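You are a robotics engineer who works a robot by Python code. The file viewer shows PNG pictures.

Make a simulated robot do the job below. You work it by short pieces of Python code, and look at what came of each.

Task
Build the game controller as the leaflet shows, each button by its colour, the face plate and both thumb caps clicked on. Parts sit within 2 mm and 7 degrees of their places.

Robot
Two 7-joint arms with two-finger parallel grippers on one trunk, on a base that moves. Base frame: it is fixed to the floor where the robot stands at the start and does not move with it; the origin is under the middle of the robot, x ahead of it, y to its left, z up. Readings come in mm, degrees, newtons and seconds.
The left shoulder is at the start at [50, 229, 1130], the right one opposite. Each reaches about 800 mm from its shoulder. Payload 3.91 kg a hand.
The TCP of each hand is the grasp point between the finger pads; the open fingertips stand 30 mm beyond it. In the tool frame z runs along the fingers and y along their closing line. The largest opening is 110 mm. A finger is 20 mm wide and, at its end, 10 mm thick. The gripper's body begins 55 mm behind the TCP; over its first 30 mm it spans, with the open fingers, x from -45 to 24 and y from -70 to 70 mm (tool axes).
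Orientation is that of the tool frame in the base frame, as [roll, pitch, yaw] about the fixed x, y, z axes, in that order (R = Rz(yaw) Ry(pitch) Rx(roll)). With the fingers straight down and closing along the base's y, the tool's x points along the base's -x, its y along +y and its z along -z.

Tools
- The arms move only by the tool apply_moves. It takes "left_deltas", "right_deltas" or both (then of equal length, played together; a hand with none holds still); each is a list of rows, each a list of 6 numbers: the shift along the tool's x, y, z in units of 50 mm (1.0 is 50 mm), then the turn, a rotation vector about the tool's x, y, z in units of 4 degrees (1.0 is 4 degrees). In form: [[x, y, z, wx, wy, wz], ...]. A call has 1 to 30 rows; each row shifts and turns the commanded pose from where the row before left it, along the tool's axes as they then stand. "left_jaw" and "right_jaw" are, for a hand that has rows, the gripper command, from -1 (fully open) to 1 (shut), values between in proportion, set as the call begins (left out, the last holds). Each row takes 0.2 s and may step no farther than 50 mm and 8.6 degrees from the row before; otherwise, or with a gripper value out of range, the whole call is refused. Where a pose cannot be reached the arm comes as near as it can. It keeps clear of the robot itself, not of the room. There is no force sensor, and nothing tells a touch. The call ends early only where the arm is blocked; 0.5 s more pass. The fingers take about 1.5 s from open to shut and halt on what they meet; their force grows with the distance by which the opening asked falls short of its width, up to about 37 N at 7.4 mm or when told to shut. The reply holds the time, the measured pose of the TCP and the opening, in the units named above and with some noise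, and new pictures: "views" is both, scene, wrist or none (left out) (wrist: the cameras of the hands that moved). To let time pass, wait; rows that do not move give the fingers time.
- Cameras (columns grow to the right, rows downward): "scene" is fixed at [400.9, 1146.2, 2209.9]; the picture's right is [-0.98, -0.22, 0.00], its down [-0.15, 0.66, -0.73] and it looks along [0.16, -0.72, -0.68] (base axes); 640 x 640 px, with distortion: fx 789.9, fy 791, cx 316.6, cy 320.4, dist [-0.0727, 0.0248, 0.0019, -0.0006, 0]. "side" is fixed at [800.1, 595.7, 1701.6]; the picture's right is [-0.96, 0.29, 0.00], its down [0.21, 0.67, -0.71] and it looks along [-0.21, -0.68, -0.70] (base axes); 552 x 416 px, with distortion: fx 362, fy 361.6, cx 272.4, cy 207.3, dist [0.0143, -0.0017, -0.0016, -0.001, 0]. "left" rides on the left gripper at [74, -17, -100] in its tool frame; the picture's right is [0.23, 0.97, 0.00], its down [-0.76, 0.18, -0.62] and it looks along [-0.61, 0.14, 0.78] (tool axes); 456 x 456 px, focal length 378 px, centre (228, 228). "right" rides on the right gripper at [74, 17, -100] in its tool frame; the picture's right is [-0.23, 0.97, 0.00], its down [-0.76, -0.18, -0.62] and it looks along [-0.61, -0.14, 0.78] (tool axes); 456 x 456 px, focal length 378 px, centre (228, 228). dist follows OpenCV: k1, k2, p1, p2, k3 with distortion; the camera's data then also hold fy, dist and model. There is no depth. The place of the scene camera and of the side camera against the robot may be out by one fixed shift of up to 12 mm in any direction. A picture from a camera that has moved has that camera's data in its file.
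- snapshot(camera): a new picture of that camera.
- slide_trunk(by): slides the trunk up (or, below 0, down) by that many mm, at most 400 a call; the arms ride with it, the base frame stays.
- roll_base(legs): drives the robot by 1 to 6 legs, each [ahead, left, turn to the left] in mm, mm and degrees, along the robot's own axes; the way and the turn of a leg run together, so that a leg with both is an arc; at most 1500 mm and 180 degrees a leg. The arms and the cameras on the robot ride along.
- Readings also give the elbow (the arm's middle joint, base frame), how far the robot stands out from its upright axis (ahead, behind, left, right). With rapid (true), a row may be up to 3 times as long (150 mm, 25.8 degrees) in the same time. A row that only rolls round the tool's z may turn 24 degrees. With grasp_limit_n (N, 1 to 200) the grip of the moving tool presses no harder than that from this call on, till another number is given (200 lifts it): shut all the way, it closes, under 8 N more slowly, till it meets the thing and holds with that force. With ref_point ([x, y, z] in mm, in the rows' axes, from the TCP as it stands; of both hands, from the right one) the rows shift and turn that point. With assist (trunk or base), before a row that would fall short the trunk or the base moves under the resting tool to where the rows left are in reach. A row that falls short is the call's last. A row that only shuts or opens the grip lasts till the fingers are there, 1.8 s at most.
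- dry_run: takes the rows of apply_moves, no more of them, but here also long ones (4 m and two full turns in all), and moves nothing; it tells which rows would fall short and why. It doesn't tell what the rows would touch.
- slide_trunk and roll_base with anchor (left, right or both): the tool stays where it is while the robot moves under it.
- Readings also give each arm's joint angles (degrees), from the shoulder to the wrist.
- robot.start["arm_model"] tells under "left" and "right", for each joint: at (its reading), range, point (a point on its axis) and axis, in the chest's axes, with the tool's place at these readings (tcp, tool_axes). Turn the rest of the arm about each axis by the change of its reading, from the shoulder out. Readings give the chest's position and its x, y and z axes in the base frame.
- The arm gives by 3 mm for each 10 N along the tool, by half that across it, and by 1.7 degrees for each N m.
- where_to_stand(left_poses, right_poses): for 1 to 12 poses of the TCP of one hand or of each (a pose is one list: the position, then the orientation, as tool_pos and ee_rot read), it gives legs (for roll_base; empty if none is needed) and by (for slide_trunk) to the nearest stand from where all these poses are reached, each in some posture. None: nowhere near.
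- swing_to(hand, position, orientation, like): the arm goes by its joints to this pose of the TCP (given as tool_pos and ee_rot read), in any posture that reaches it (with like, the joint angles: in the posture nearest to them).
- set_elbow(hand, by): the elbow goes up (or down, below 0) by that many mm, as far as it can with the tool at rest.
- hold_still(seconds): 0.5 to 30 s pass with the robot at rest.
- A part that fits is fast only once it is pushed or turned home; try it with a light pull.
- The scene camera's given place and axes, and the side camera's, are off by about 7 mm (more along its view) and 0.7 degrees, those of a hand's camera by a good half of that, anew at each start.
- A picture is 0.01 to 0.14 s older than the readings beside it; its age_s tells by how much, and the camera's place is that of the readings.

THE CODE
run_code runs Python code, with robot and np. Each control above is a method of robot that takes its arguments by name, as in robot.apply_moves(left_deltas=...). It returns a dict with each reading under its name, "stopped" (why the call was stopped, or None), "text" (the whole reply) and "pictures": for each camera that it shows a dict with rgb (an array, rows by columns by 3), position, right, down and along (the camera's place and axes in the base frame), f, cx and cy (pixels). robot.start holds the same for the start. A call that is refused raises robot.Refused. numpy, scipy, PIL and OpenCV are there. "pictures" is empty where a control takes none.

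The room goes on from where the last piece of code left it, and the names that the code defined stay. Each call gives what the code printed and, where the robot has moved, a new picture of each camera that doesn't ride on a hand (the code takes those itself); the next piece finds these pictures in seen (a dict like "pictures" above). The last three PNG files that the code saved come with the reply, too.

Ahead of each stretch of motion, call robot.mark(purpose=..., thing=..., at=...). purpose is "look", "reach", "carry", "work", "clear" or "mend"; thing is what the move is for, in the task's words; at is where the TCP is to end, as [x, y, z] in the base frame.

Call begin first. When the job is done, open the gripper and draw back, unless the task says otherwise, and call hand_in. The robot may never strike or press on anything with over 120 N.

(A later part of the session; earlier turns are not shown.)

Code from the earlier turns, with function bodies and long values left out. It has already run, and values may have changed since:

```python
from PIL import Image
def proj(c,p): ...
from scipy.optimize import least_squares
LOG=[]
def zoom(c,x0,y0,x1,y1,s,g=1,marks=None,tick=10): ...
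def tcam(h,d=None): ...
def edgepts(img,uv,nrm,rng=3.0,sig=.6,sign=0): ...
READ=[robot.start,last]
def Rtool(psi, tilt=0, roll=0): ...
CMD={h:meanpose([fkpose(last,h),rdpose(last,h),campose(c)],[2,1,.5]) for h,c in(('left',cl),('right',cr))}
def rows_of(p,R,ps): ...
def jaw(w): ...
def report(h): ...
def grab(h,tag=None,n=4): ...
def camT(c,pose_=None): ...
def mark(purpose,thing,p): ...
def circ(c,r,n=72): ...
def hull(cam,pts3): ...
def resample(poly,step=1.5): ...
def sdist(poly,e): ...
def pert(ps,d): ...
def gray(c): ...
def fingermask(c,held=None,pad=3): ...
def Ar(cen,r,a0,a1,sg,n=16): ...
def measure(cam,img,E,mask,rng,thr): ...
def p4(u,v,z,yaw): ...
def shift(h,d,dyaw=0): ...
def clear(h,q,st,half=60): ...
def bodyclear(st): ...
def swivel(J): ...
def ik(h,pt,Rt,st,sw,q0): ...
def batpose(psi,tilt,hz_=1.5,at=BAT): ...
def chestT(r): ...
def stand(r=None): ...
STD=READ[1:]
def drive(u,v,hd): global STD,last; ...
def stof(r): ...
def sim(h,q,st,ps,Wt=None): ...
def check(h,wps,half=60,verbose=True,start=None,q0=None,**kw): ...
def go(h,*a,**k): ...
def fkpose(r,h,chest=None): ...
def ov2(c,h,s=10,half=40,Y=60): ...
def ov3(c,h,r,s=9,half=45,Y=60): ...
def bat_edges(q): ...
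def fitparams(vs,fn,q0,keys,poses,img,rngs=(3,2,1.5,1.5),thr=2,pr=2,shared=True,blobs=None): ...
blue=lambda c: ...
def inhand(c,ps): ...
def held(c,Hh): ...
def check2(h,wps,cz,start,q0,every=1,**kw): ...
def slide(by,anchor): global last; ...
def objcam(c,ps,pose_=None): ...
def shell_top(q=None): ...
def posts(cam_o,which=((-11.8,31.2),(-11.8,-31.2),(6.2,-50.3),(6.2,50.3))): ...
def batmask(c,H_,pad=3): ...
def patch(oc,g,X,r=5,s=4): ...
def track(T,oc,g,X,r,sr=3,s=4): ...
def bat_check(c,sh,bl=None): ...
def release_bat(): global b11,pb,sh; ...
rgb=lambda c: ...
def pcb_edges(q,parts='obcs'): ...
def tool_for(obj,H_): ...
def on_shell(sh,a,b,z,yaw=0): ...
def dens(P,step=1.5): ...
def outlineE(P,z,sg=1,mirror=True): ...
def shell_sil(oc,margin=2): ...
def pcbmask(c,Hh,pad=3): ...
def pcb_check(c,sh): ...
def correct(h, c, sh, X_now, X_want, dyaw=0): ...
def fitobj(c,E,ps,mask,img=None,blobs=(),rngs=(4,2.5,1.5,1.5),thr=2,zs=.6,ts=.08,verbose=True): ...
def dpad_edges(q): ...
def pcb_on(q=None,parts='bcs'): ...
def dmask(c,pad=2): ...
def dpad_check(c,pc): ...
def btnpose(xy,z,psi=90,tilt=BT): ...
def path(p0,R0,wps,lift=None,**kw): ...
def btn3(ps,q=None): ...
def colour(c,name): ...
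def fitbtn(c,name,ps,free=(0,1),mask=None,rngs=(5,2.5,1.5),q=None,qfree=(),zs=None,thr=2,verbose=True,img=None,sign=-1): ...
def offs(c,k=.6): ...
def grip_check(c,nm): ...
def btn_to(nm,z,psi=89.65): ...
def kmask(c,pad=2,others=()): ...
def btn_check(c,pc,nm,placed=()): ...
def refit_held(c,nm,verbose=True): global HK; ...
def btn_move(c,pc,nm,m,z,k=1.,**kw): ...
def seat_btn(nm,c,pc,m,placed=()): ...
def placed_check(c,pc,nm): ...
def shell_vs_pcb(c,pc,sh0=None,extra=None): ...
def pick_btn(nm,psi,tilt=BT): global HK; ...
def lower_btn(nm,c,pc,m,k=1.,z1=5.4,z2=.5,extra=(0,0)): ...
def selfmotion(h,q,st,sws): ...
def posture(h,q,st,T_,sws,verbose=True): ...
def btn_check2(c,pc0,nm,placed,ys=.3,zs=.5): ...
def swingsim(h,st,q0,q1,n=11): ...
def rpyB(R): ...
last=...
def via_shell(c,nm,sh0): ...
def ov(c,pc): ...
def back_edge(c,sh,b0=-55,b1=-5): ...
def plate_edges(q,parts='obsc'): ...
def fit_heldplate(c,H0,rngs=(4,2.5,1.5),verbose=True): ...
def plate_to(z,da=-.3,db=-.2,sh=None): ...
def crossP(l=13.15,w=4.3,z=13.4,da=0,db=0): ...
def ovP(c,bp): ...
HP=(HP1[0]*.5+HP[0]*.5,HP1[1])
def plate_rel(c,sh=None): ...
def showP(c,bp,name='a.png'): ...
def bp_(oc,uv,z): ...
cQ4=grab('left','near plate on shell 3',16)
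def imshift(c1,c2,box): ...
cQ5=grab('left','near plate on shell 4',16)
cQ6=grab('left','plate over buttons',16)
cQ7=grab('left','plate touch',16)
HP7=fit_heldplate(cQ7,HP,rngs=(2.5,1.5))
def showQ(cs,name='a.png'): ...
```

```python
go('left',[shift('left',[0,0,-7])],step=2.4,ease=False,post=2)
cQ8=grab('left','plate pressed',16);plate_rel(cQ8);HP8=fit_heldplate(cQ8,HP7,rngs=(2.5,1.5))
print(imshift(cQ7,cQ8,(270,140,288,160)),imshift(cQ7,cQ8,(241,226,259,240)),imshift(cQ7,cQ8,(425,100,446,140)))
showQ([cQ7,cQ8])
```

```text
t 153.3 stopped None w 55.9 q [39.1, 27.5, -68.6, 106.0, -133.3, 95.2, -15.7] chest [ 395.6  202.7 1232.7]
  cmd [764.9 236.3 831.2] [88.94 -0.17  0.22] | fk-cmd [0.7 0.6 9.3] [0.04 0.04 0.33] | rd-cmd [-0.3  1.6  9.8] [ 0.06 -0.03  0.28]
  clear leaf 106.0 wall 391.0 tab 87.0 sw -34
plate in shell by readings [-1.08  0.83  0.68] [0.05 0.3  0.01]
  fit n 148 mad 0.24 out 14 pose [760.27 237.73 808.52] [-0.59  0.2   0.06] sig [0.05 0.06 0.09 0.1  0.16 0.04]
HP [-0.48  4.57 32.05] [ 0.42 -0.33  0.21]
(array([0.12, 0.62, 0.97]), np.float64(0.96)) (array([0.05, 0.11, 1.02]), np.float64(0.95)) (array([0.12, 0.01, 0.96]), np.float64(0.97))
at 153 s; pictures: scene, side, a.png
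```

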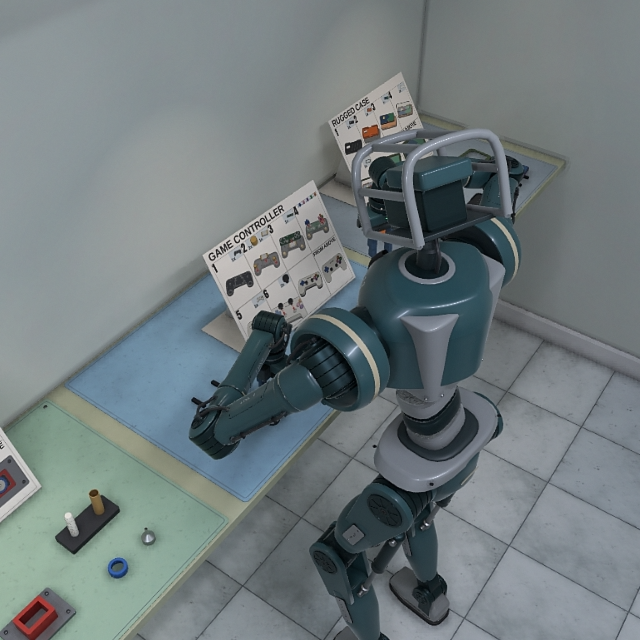

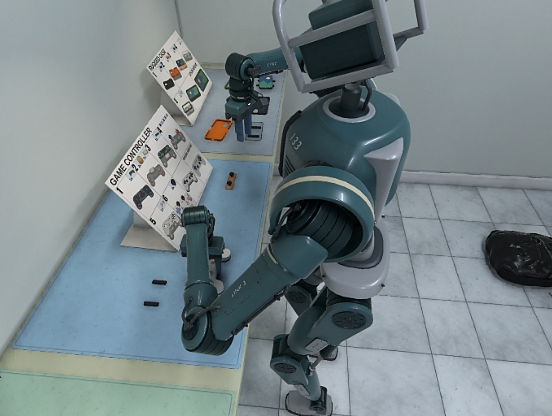

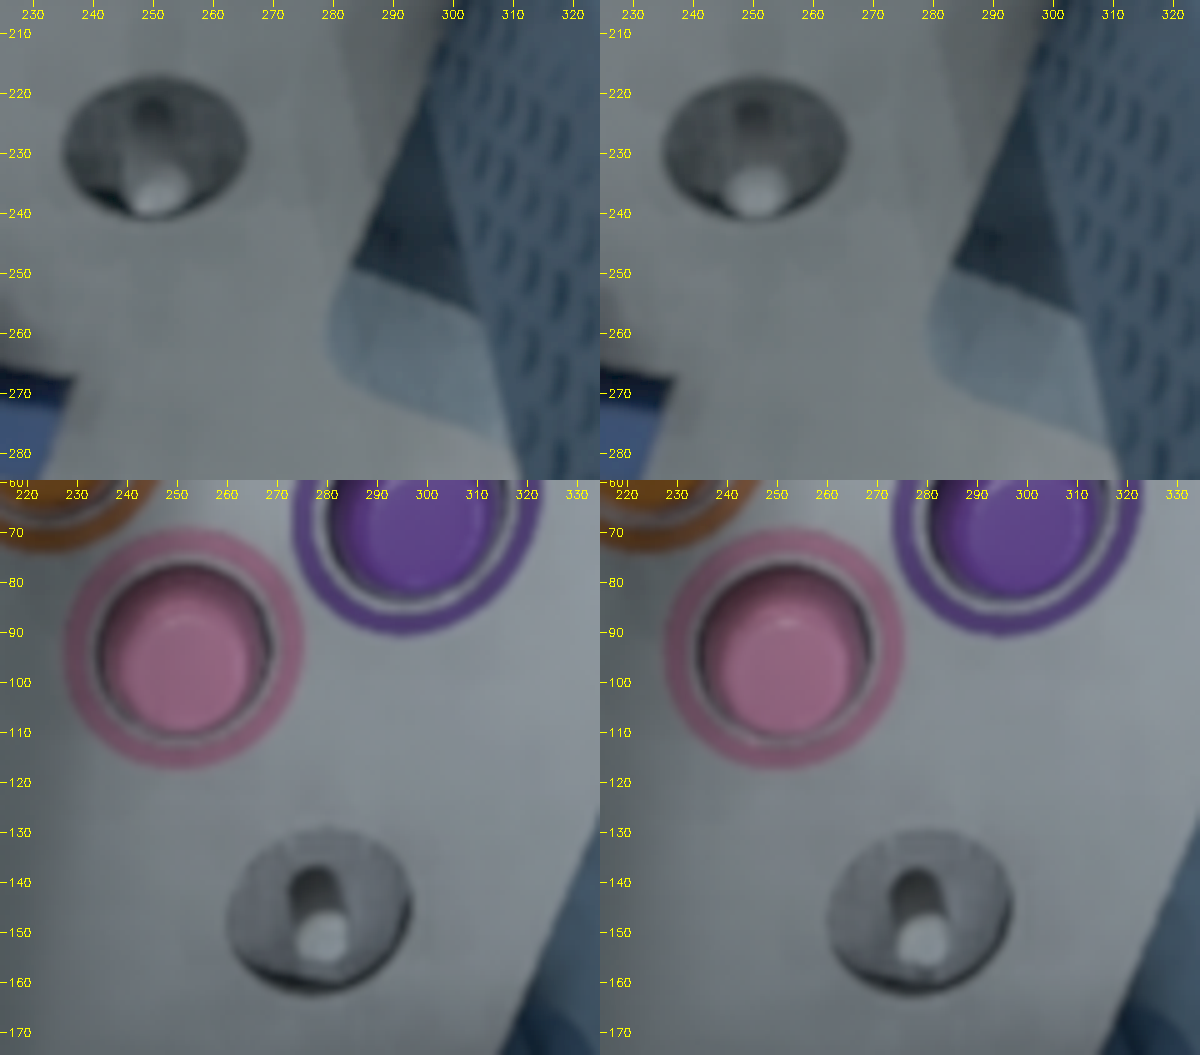

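```python
go('left',[shift('left',[0,0,13.6])],step=4.6,ease=False,post=1)
cQ9=grab('left','plate pulled',16);plate_rel(cQ9);HP9=fit_heldplate(cQ9,HP8,rngs=(2.5,1.5))
print('stems',imshift(cQ8,cQ9,(270,140,288,160)),imshift(cQ8,cQ9,(241,226,259,240)),'mat',imshift(cQ8,cQ9,(425,100,446,140)))
showQ([cQ8,cQ9])
```

```text
t 154.3 stopped None w 55.9 q [39.5, 27.6, -68.6, 106.8, -133.2, 95.8, -15.2] chest [ 397.   202.8 1232. ]
  cmd [764.9 236.3 844.8] [88.94 -0.17  0.22] | fk-cmd [ 0.5  0.5 -0.1] [ 0.01  0.11 -0.02] | rd-cmd [ 1.2  0.7 -0.1] [ 0.06  0.27 -0.02]
  clear leaf 108.0 wall 391.0 tab 92.0 sw -34
plate in shell by readings [-0.36  0.59  4.73] [ 0.03 -0.02  0.15]
  fit n 148 mad 0.25 out 14 pose [760.98 237.5  812.56] [-0.61 -0.1   0.2 ] sig [0.05 0.06 0.09 0.1  0.16 0.04]
HP [-0.49  4.57 32.06] [ 0.42 -0.3   0.21]
stems (array([-0.02,  0.  ,  1.01]), np.float64(0.99)) (array([-0.17,  0.07,  1.01]), np.float64(0.96)) mat (array([-1.64, -1.27,  0.62]), np.float64(0.85))
at 154 s; pictures: scene, side, a.png
```

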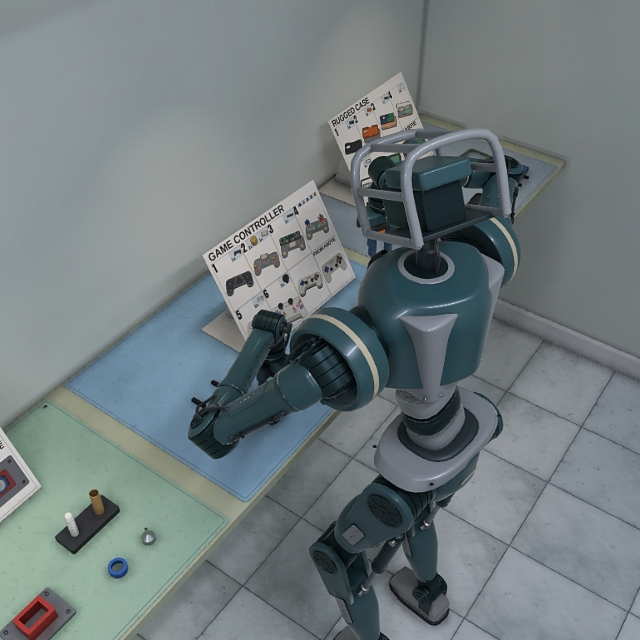

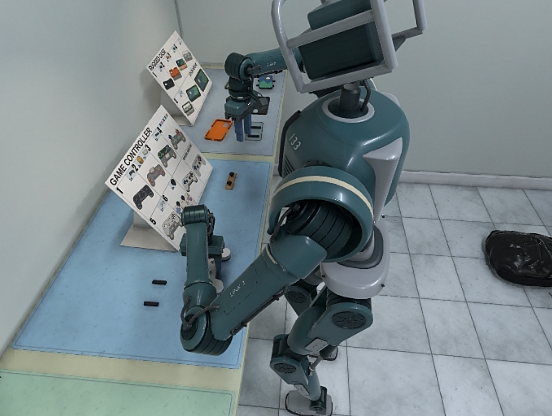

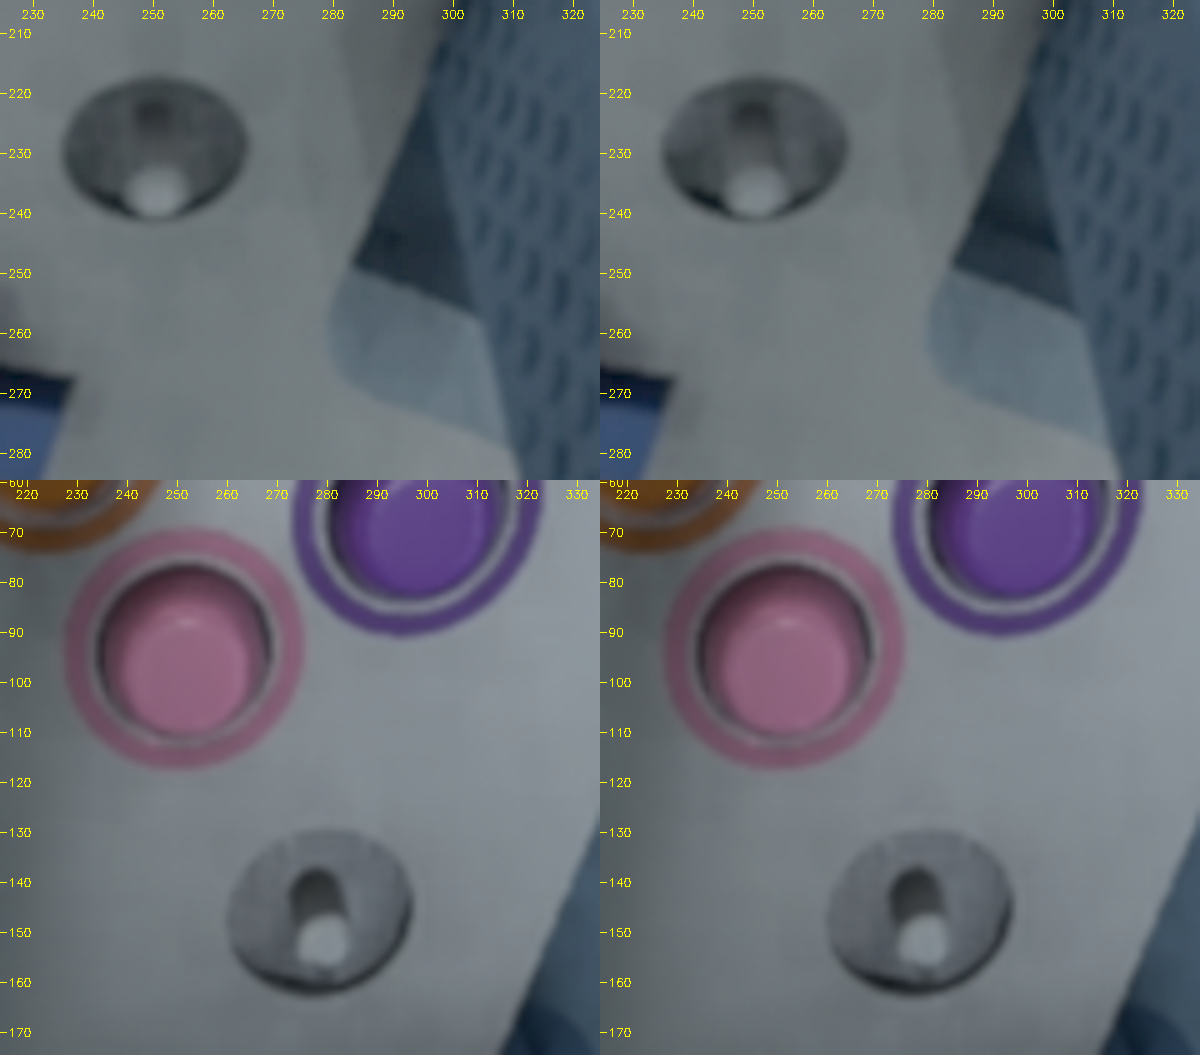

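```python
ims=[]
cRn=grab('right','look caps',16)
for cc in(LOG[3],LOG[4],LOG[5],LOG[12],LOG[21],cRn):
    cam=camT(cc,cc['est']);row=[]
    for P_ in([766.5,-203.8,815],[767.1,-151.6,815]):
        uv=proj(cam,np.array(P_))[0];x0,y0=int(np.clip(uv[0]-25,0,405)),int(np.clip(uv[1]-25,0,405));row.append(zoom(cc,x0,y0,x0+50,y0+50,6,1.9))
    ims.append(np.vstack(row));print(cc['tag'],cam['position'].round(),uv.round())
Image.fromarray(np.hstack(ims)).save('a.png')
Image.fromarray(zoom(cRn,280,90,456,300,6,1.2)).save('b.png')
```

```text
standA [ 663. -105. 1230.] [223.  65.]
hover m2 [ 611. -176.  981.] [499. 151.]
at m2 [ 612. -172.  929.] [566. 219.]
at m1 [ 656. -208.  929.] [640.  66.]
parked [ 632.  -37. 1077.] [217. 199.]
look caps [ 630.  -53. 1181.] [229. 135.]
at 154 s; pictures: a.png, b.png
```

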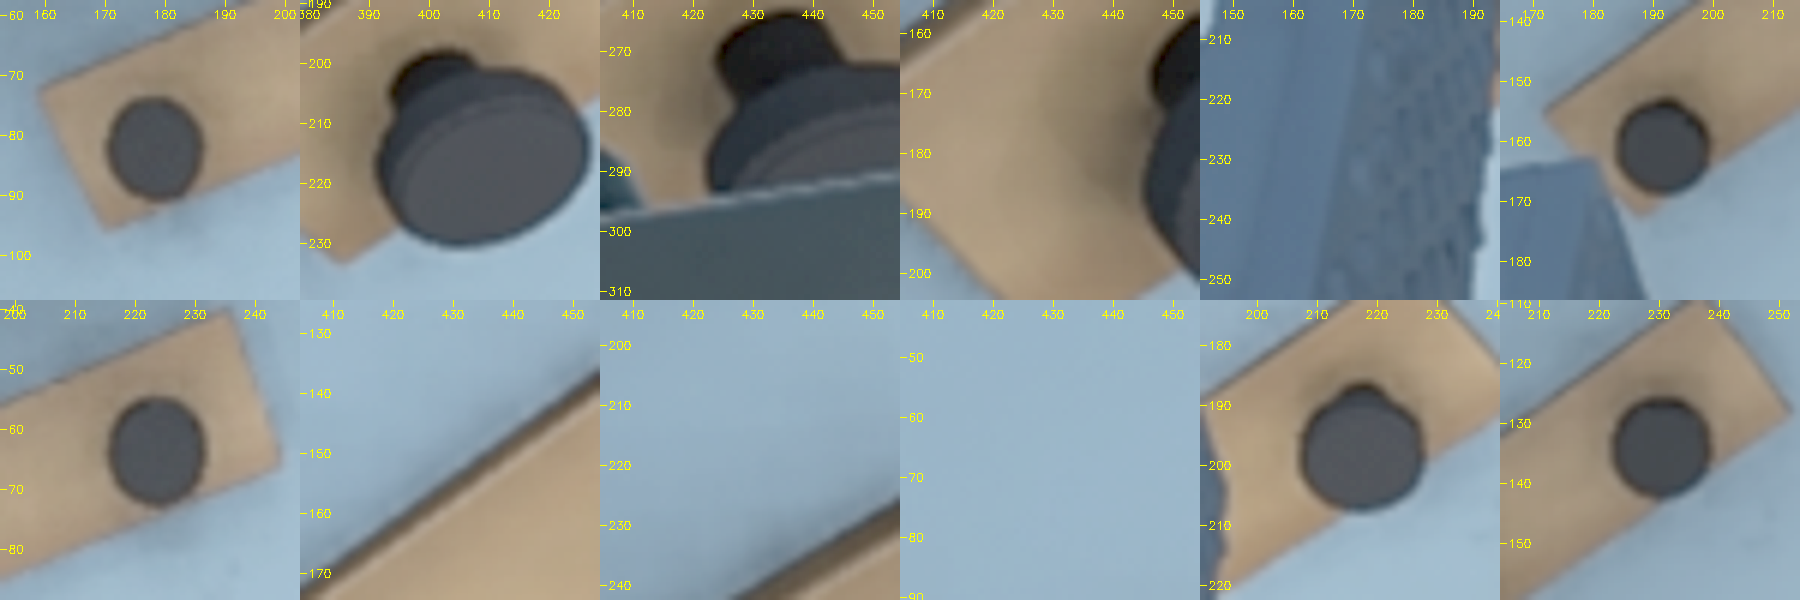

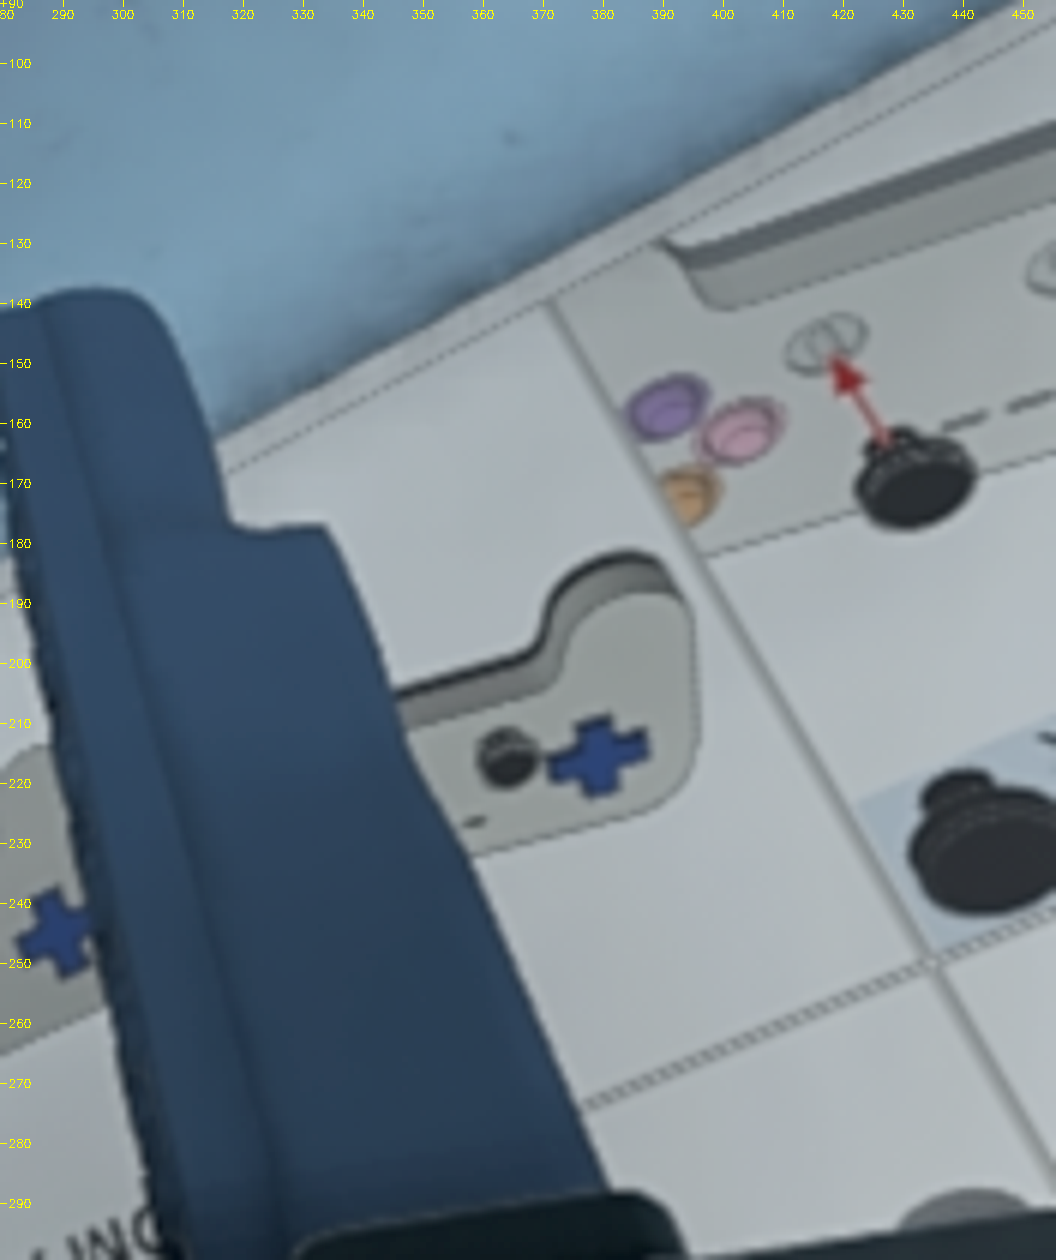

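```python
CP={'R':8.3,'H':12.,'t':4.5,'bev':1.,'r':4.}
def head3(ps,q):
    P_=np.vstack([circ([0,0,q['H']-q['t']],q['R'],48),circ([0,0,q['H']-q['bev']],q['R'],48),circ([0,0,q['H']],q['R']-q['bev'],48)]);return P_@ps[1].T+ps[0]
def neck3(ps,q): return np.vstack([circ([0,0,0],q['r'],36),circ([0,0,q['H']-q['t']],q['r'],36)])@ps[1].T+ps[0]
def cap_pts(cam,img,ps,q,mask,rg,thr=3):
    Hh,Nn=hull(cam,head3(ps,q)),hull(cam,neck3(ps,q));out=[]
    for A,B in((Hh,Nn),(Nn,Hh)):
        uv,n=resample(A,1.0);k=(sdist(B,uv)*SG>1.2)&(uv>3).all(1)&(uv<452).all(1);uv,n=uv[k],n[k]
        if len(uv)==0: out.append(np.zeros((0,2)));continue
        e,st=edgepts(img,uv,n,rg,sign=1);ij=uv.round().astype(int);out.append(e[(st>thr)&~mask[ij[:,1],ij[:,0]]])
    return out
sq=np.array([[0,0],[10,0],[10,10],[0,10.]]);SG=np.sign(sdist(hull(tcam('right'),head3(p4(0,0,30,0),CP)),np.array([[0,0.]]))[0]);print(SG)
CAPS=[np.array([766.5,-203.8]),np.array([767.1,-151.6])]
views=[(LOG[3],0),(LOG[3],1),(LOG[4],0),(LOG[5],0),(LOG[21],1),(cRn,0),(cRn,1)]
keys=['R','H','t','r'];z=np.r_[[CP[k] for k in keys],804.,CAPS[0],CAPS[1],np.zeros(2*len(views))];z0=z.copy()
def unc(z,i):
    q=dict(CP);q.update(zip(keys,z[:4]));j=views[i][1];return q,p4(*(z[5+2*j:7+2*j]+z[9+2*i:11+2*i]),z[4],0)
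cams=[camT(v[0],v[0]['est']) for v in views];msk=[fingermask(v[0],None,2) for v in views];ims=[gray(v[0]) for v in views]
for rg in(5,3,2,1.5):
    M=[cap_pts(cams[i],ims[i],unc(z,i)[1],unc(z,i)[0],msk[i],rg) for i in range(len(views))]
    def rs(z):
        r=[]
        for i in range(len(views)):
            q,ps=unc(z,i)
            if len(M[i][0]): r+=list(sdist(hull(cams[i],head3(ps,q)),M[i][0])/.4)
            if len(M[i][1]): r+=list(sdist(hull(cams[i],neck3(ps,q)),M[i][1])/.4)
        return np.r_[r,z[9:]/.8,(z[:5]-z0[:5])/4]
    s=least_squares(rs,z,loss='soft_l1');z=s.x
print(z[:9].round(2),np.sqrt(np.diag(np.linalg.inv(s.jac.T@s.jac)))[:9].round(2),z[9:].round(1))
o=[]
for i in(2,3,4,6):
    q,ps=unc(z,i);mk=np.vstack([resample(hull(cams[i],head3(ps,q)),2)[0],resample(hull(cams[i],neck3(ps,q)),2)[0]]);x0,y0=np.clip(mk.mean(0)-25,0,405).astype(int);o.append(zoom(views[i][0],x0,y0,x0+50,y0+50,8,1.9,mk))
Image.fromarray(np.hstack(o)).save('a.png')
```

```text
1.0
[   8.73   14.79    4.92    4.2   807.03  764.96 -201.75  765.5  -149.29] [0.04 0.16 0.16 0.06 0.93 0.68 0.53 0.62 0.67] [ 0.1 -0.6  0.2 -1.1  0.4 -0.3 -1.   0.1 -0.6  0.4  0.1  0.9  0.3  0.3]
at 154 s; pictures: a.png
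```

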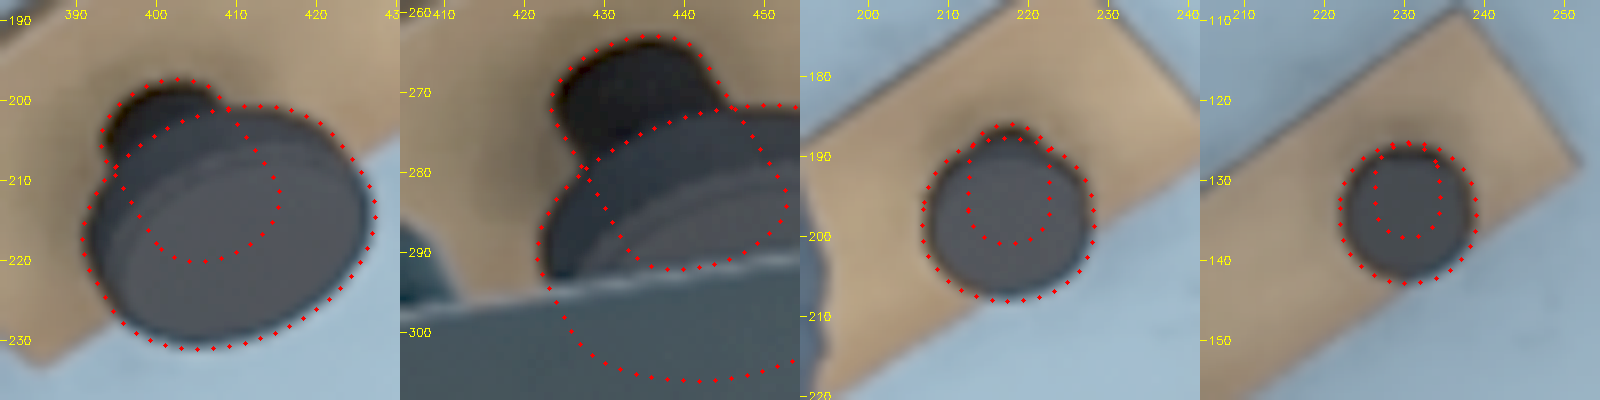

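```python
CP.update(R=8.6,H=14.8,t=4.9,r=4.15);CAPS=[z[5:7].copy(),z[7:9].copy()];ZC=807.
def go2(wl,wr,wL=None,wR=None,kl={},kr={},post=1,dry=False,lim=None):
    global last
    pl=path(*CMD['left'],wl,**kl);pr=path(*CMD['right'],wr,**kr);n=max(len(pl),len(pr))+post
    pl+=[pl[-1]]*(n-len(pl));pr+=[pr[-1]]*(n-len(pr))
    a={'left_deltas':rows_of(*CMD['left'],pl),'right_deltas':rows_of(*CMD['right'],pr)}
    if dry: print(n,robot.dry_run(**a)['text']);return
    if wL is not None: a['left_jaw']=jaw(wL)
    if wR is not None: a['right_jaw']=jaw(wR)
    last=robot.apply_moves(**a);READ.append(last);STD.append(last);CMD['left']=pl[-1];CMD['right']=pr[-1];report('left');report('right');print([k for k in last if 'reach' in k])
wl=[(np.array([760,270,900.]),Rtool(88)),(np.array([745,480,930.]),Rtool(85))]
wr=[(np.array([755,-143,930.]),Rtool(-16)),(np.r_[CAPS[1],865.],Rtool(-15))]
_=check('left',wl,lift=[10,26]);_=check('right',wr)
go2(wl,wr,kl=dict(lift=[10,26]),dry=True)
print(CMD['right'][0],cRn['est'][0])
# stems in the plate's frame, from the pressed view
oc=objcam(cQ8,held(cQ8,HP8))
def circ_at(c,oc,C,r,a0,a1,sg,rg=2.5):
    C=np.array(C,float)
    for rg_ in(rg,1.5):
        E=Ar(C,r,a0,a1,sg,24);e,n,ok=measure(oc,gray(c),E,np.zeros((456,456),bool),rg_,1.)
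        s=least_squares(lambda z:((proj(oc,Ar(C+[z[0],z[1],0],z[2],a0,a1,sg,24)[:,:3])-e)*n).sum(1)[ok],[0,0,r],loss='soft_l1',f_scale=.3);C=C+[s.x[0],s.x[1],0];r=s.x[2]
    return C,r,ok.sum()
for zt in(15.5,16.5,17.5):
    print(zt,bp_(oc,(278.7,151.8),zt).round(2),bp_(oc,(250.5,236.5),zt).round(2))
print('bases',[ (zb,bp_(oc,(277.3,141.3),zb).round(2)) for zb in(9,10,11)])
Image.fromarray(np.hstack([zoom(cQ8,258,125,302,169,16,1.3),zoom(cQ8,229,208,273,252,16,1.6)])).save('a.png')
```

```text
[765. 236. 855.] [89. -0.  0.] [  40.   28.  -68.  108. -132.   97.  -15.] sw -34 leaf 111.0 108 wall 390.0 tab 102.0
[765. 236. 871.] [89. -0.  0.] [  41.   28.  -67.  110. -131.   99.  -14.] sw -34 leaf 118.0 113 wall 390.0 tab 118.0
[763. 252. 884.] [88. -0.  0.] [  42.   31.  -66.  113. -129.  101.  -14.] sw -33 leaf 133.0 129 wall 393.0 tab 131.0
[759. 286. 902.] [88. -0.  0.] [  41.   37.  -63.  119. -126.  101.  -15.] sw -30 leaf 162.0 161 wall 397.0 tab 149.0
[756. 323. 908.] [87. -0.  0.] [  40.   44.  -61.  123. -124.  100.  -19.] sw -26 leaf 189.0 193 wall 399.0 tab 155.0
[753. 361. 913.] [87. -0.  0.] [  38.   52.  -58.  126. -121.   97.  -22.] sw -21 leaf 210.0 227 wall 402.0 tab 160.0
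[751. 399. 918.] [86. -0.  0.] [  36.   61.  -56.  128. -118.   93.  -27.] sw -15 leaf 235.0 262 wall 404.0 tab 165.0
[748. 437. 924.] [86. -0.  0.] [  34.   69.  -54.  130. -115.   88.  -32.] sw -8 leaf 263.0 297 wall 407.0 tab 171.0
[746. 467. 928.] [85. -0.  0.] [  32.   76.  -53.  130. -112.   83.  -36.] sw -2 leaf 287.0 326 wall 409.0 tab 175.0
[745. 480. 930.] [85. -0.  0.] [  32.   79.  -52.  130. -110.   81.  -39.] sw 1 leaf 298.0 339 wall 410.0 tab 177.0
[ 697. -101. 1069.] [-23.   0.   0.] [  78.   69.  -70.  131.  -88.   99. -103.] sw -172 leaf 258.0 247 wall 471.0 tab 316.0
[ 711. -110. 1037.] [-22.   0.   0.] [  74.   69.  -73.  128.  -93.   95. -108.] sw -174 leaf 230.0 221 wall 458.0 tab 284.0
[ 724. -120. 1005.] [-20.   0.   0.] [  71.   68.  -75.  124.  -98.   91. -113.] sw -176 leaf 202.0 194 wall 444.0 tab 252.0
[ 737. -130.  973.] [-18.   0.   0.] [  68.   67.  -78.  119. -102.   87. -118.] sw -177 leaf 174.0 167 wall 430.0 tab 220.0
[ 750. -139.  940.] [-17.   0.   0.] [  65.   65.  -80.  114. -105.   83. -122.] sw -179 leaf 146.0 140 wall 417.0 tab 187.0
[ 759. -145.  906.] [-16.   0.   0.] [  62.   63.  -81.  109. -107.   79. -125.] sw 180 leaf 122.0 116 wall 408.0 tab 153.0
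[ 763. -148.  877.] [-15.  -0.   0.] [  60.   61.  -83.  105. -109.   75. -127.] sw 179 leaf 104.0 98 wall 404.0 tab 124.0
[ 765. -149.  865.] [-15.  -0.   0.] [  59.   61.  -83.  104. -110.   74. -128.] sw 178 leaf 96.0 91 wall 402.0 tab 112.0
11 every row is in reach
[ 689.85271714  -95.12255908 1087.12714866] [ 690.15826352  -94.70761854 1087.20467242]
15.5 [ -8.15 -17.98  15.5 ] [-8.54 21.26 15.5 ]
16.5 [ -7.88 -18.45  16.5 ] [-8.28 20.47 16.5 ]
17.5 [ -7.62 -18.91  17.5 ] [-8.01 19.67 17.5 ]
bases [(9, array([ -8.09, -18.81,   9.  ])), (10, array([ -7.84, -19.25,  10.  ])), (11, array([ -7.59, -19.68,  11.  ]))]
at 154 s; pictures: scene, side, a.png
```

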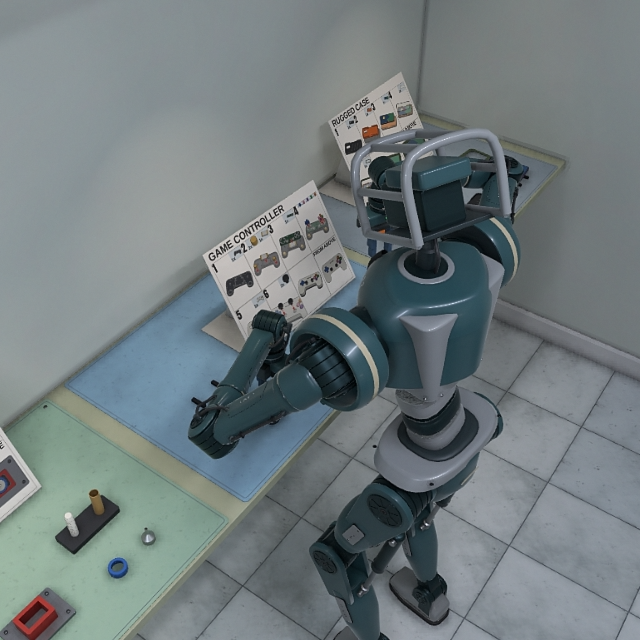

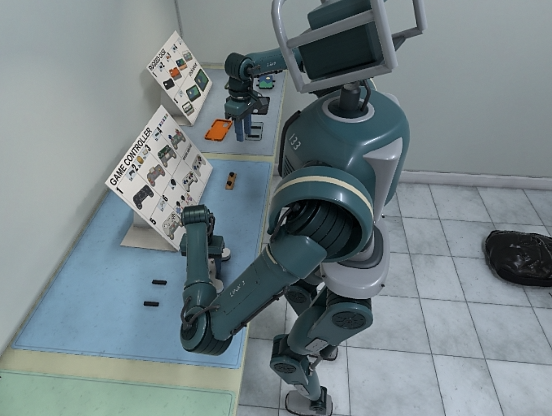

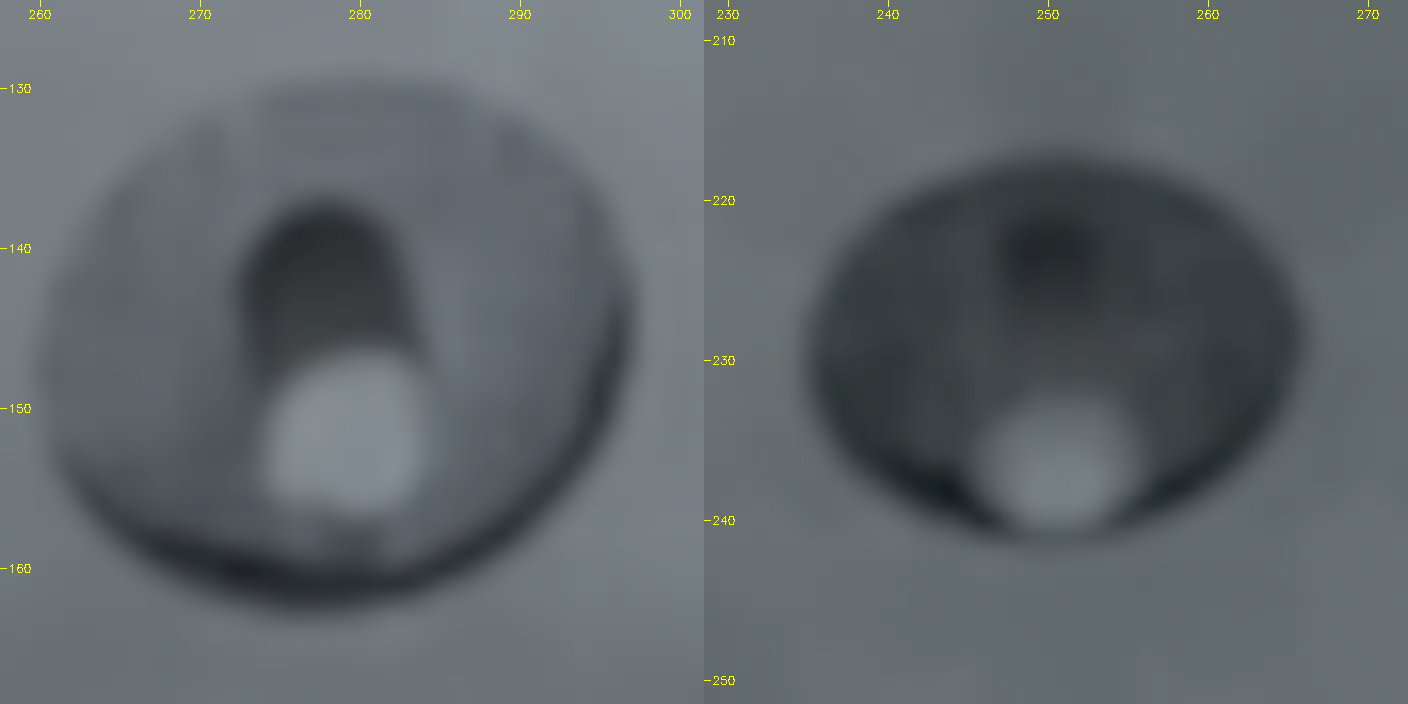

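```python
go('left',[shift('left',[0,0,-4.5])],step=2.3,ease=False,post=0)
mark('clear','face plate',wl[-1][0])
go('left',[],w=70,post=1)
cQ10=grab('left','plate released',16)
PLS=held(cQ10,fit_heldplate(cQ10,HP9,rngs=(4,2.5,1.5)));print(PLS[0])
mark('reach','thumb cap',np.r_[CAPS[1],846])
go2(wl,wr,wR=30,kl=dict(lift=[10,26]),kr=dict(step=32))
cC=grab('right','hover cap1',16)
Image.fromarray(zoom(cC,130,60,330,260,5,1.4)).save('a.png')
```

```text
t 155.0 stopped None w 55.9 q [39.2, 27.5, -68.8, 106.3, -133.5, 95.3, -15.3] chest [ 397.   202.9 1232.1]
  cmd [764.9 236.3 840.3] [88.94 -0.17  0.22] | fk-cmd [-0.   0.3  0.5] [0.11 0.11 0.07] | rd-cmd [-0.4 -0.5  0.6] [0.06 0.17 0.08]
  clear leaf 106.0 wall 391.0 tab 88.0 sw -34
t 155.8 stopped None w 70.1 q [39.2, 27.5, -68.8, 106.2, -133.5, 95.2, -15.4] chest [ 397.   202.9 1232.1]
  cmd [764.9 236.3 840.3] [88.94 -0.17  0.22] | fk-cmd [0.3 0.3 0.1] [0.08 0.08 0.07] | rd-cmd [-0.3 -0.4 -0.2] [0.06 0.07 0.28]
  clear leaf 106.0 wall 391.0 tab 87.0 sw -34
  fit n 172 mad 0.21 out 15 pose [760.44 236.9  808.69] [-0.56  0.01  0.1 ] sig [0.04 0.06 0.08 0.1  0.15 0.03]
HP [-0.59  4.38 31.39] [ 0.43 -0.35  0.2 ]
[760.44164309 236.89731532 808.68723021]
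t 158.2 stopped None w 70.1 q [30.4, 79.6, -51.6, 129.5, -110.3, 80.2, -39.3] chest [ 397.   202.8 1232.3]
  cmd [745. 480. 930.] [85. -0.  0.] | fk-cmd [-0.7  3.  -1.3] [-0.13  0.01  0.11] | rd-cmd [-0.9  2.1 -0.8] [-0.1  0.1  0.1]
t 158.2 stopped None w 30.0 q [58.6, 60.7, -83.4, 103.9, -110.3, 73.6, -127.2] chest [ 397.   202.8 1232.3]
  cmd [ 765.5 -149.3  865. ] [-15.  -0.   0.] | fk-cmd [-0.9  0.2  0.1] [-0.16  0.04  0.01] | rd-cmd [-0.9 -0.1  0.6] [-0.2  0.  -0. ]
[]
at 158 s; pictures: scene, side, a.png
```

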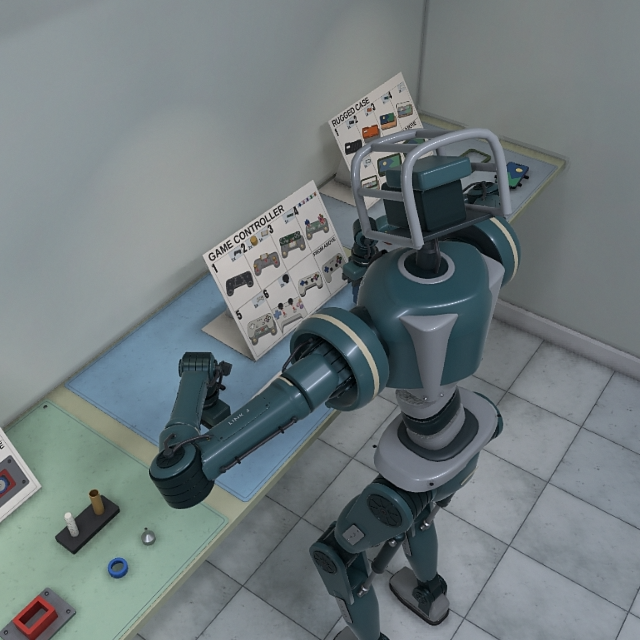

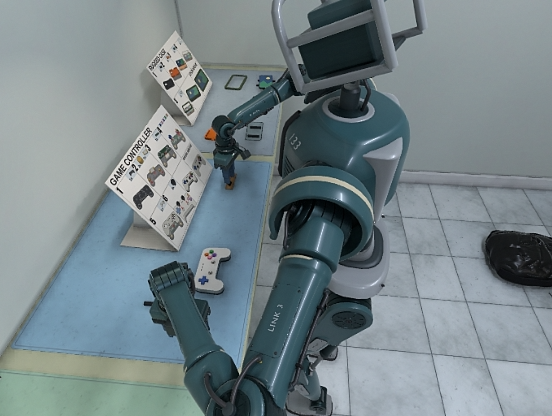

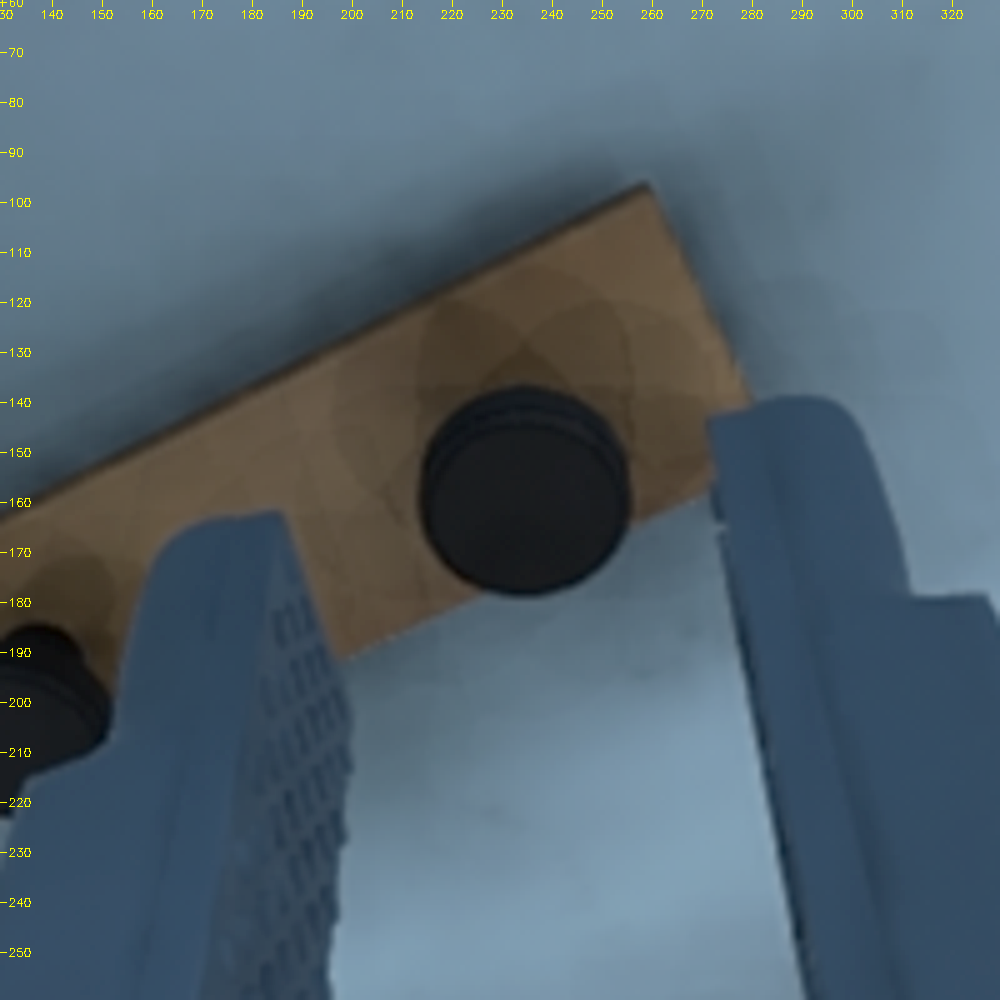

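```python
def fitcaps(views,keys=('R','H','t','r','bev'),rngs=(5,3,2,1.5),sig=.8):
    nk=len(keys);z=np.r_[[CP[k] for k in keys],ZC,CAPS[0],CAPS[1],np.zeros(3*len(views))];z0=z.copy()
    def unc(z,i):
        q=dict(CP);q.update(zip(keys,z[:nk]));j=views[i][1];d=z[nk+5+3*i:nk+8+3*i];return q,p4(*(z[nk+1+2*j:nk+3+2*j]+d[:2]),z[nk]+d[2],0)
    cams=[camT(v[0],v[0]['est']) for v in views];msk=[fingermask(v[0],None,2) for v in views];ims=[gray(v[0]) for v in views]
    for rg in rngs:
        M=[cap_pts(cams[i],ims[i],unc(z,i)[1],unc(z,i)[0],msk[i],rg) for i in range(len(views))]
        def rs(z):
            r=[]
            for i in range(len(views)):
                q,ps=unc(z,i)
                if len(M[i][0]): r+=list(sdist(hull(cams[i],head3(ps,q)),M[i][0])/.4)
                if len(M[i][1]): r+=list(sdist(hull(cams[i],neck3(ps,q)),M[i][1])/.4)
            return np.r_[r,z[nk+5:]/sig,(z[:nk+1]-z0[:nk+1])/3]
        s=least_squares(rs,z,loss='soft_l1');z=s.x
    print(z[:nk+5].round(2),np.sqrt(np.diag(np.linalg.inv(s.jac.T@s.jac)))[:nk+5].round(2))
    return [unc(z,i) for i in range(len(views))]
def capmk(c,ps,q=None):
    cam=camT(c,c['est']);q=q or CP;return np.vstack([resample(hull(cam,head3(ps,q)),2)[0],resample(hull(cam,neck3(ps,q)),2)[0]])
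vw=views+[(cC,0),(cC,1)];rr=fitcaps(vw);q,psC=rr[-1];print(psC[0],rr[-2][1][0],q)
Image.fromarray(np.hstack([zoom(cC,200,120,270,190,10,1.9,capmk(cC,psC,q)),zoom(cC,200,120,270,190,10,2.2)])).save('a.png')
```

```text
[   8.75   14.79    4.84    4.2     1.02  806.9   765.23 -201.65  765.81 -149.41] [0.04 1.63 1.63 0.06 1.63 0.98 0.65 0.51 0.57 0.54]
[ 766.29112258 -149.34686129  808.09227078] [ 766.05214552 -201.13311956  807.29798893] {'R': np.float64(8.749883475686413), 'H': np.float64(14.7896362807805), 't': np.float64(4.837009358408809), 'bev': np.float64(1.023148356385485), 'r': np.float64(4.203575879014174)}
at 158 s; pictures: a.png
```

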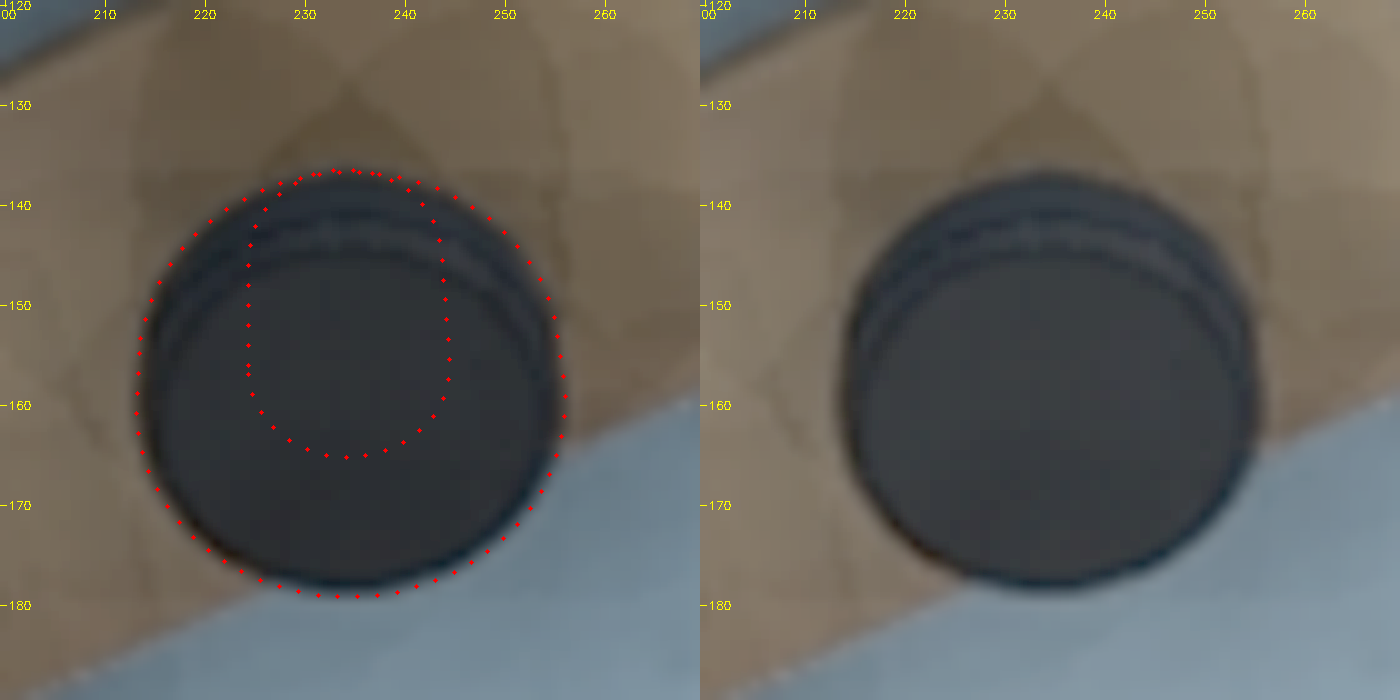

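```python
CP.update(R=8.72,H=14.8,t=4.85,r=4.2,bev=1.)
def fitcap(c,ps,free=(0,1,2),rngs=(4,2.5,1.5),zs=.7,pad=1,q=None,verbose=True):
    q=q or CP;cam=camT(c,c['est']);img=gray(c);mask=fingermask(c,None,pad);d=np.zeros(6);free=list(free);sg=np.array([5,5,zs,2,2,1])
    for rg in rngs:
        A,B=cap_pts(cam,img,pert(ps,d),q,mask,rg)
        def rs(z):
            dd=np.zeros(6);dd[free]=z;p2=pert(ps,dd);r=list(sdist(hull(cam,head3(p2,q)),A)/.4)
            if len(B): r+=list(sdist(hull(cam,neck3(p2,q)),B)/.4)
            return np.r_[r,dd/sg]
        s=least_squares(rs,d[free],loss='soft_l1');d[free]=s.x
    c['pts']=np.vstack([A,B]);p2=pert(ps,d)
    if verbose: print('  cap',len(A),len(B),'rms',round(np.std(s.fun)*.4,2),p2[0].round(2),d[3:].round(1))
    return p2
Tg=(np.r_[psC[0][:2],845.6]+offs(cC,.4),Rtool(-15))
go('right',[Tg],step=9,post=1,w=27)
cC2=grab('right','at cap1',16);ps2=fitcap(cC2,(psC[0]-[0,0,.5],psC[1]));print('cap in hand',inhand(cC2,ps2)[0].round(2))
Image.fromarray(np.hstack([zoom(cC2,195,130,275,210,10,1.9,capmk(cC2,ps2)),zoom(cC2,195,130,275,210,10,2.2)])).save('a.png')
```

```text
t 159.3 stopped None w 26.8 q [56.8, 59.4, -84.3, 101.5, -111.8, 71.2, -128.0] chest [ 397.   202.8 1232.3]
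  cmd [ 766.6 -149.4  845.4] [-15.  -0.   0.] | fk-cmd [-2.1 -0.3 -1. ] [ 0.3   0.05 -0.07] | rd-cmd [-2.2 -0.4 -1.3] [ 0.2  0.1 -0.1]
  cap 127 12 rms 0.16 [ 765.91 -150.04  807.09] [0. 0. 0.]
cap in hand [-1.34  0.05 37.07]
at 159 s; pictures: scene, side, a.png
```

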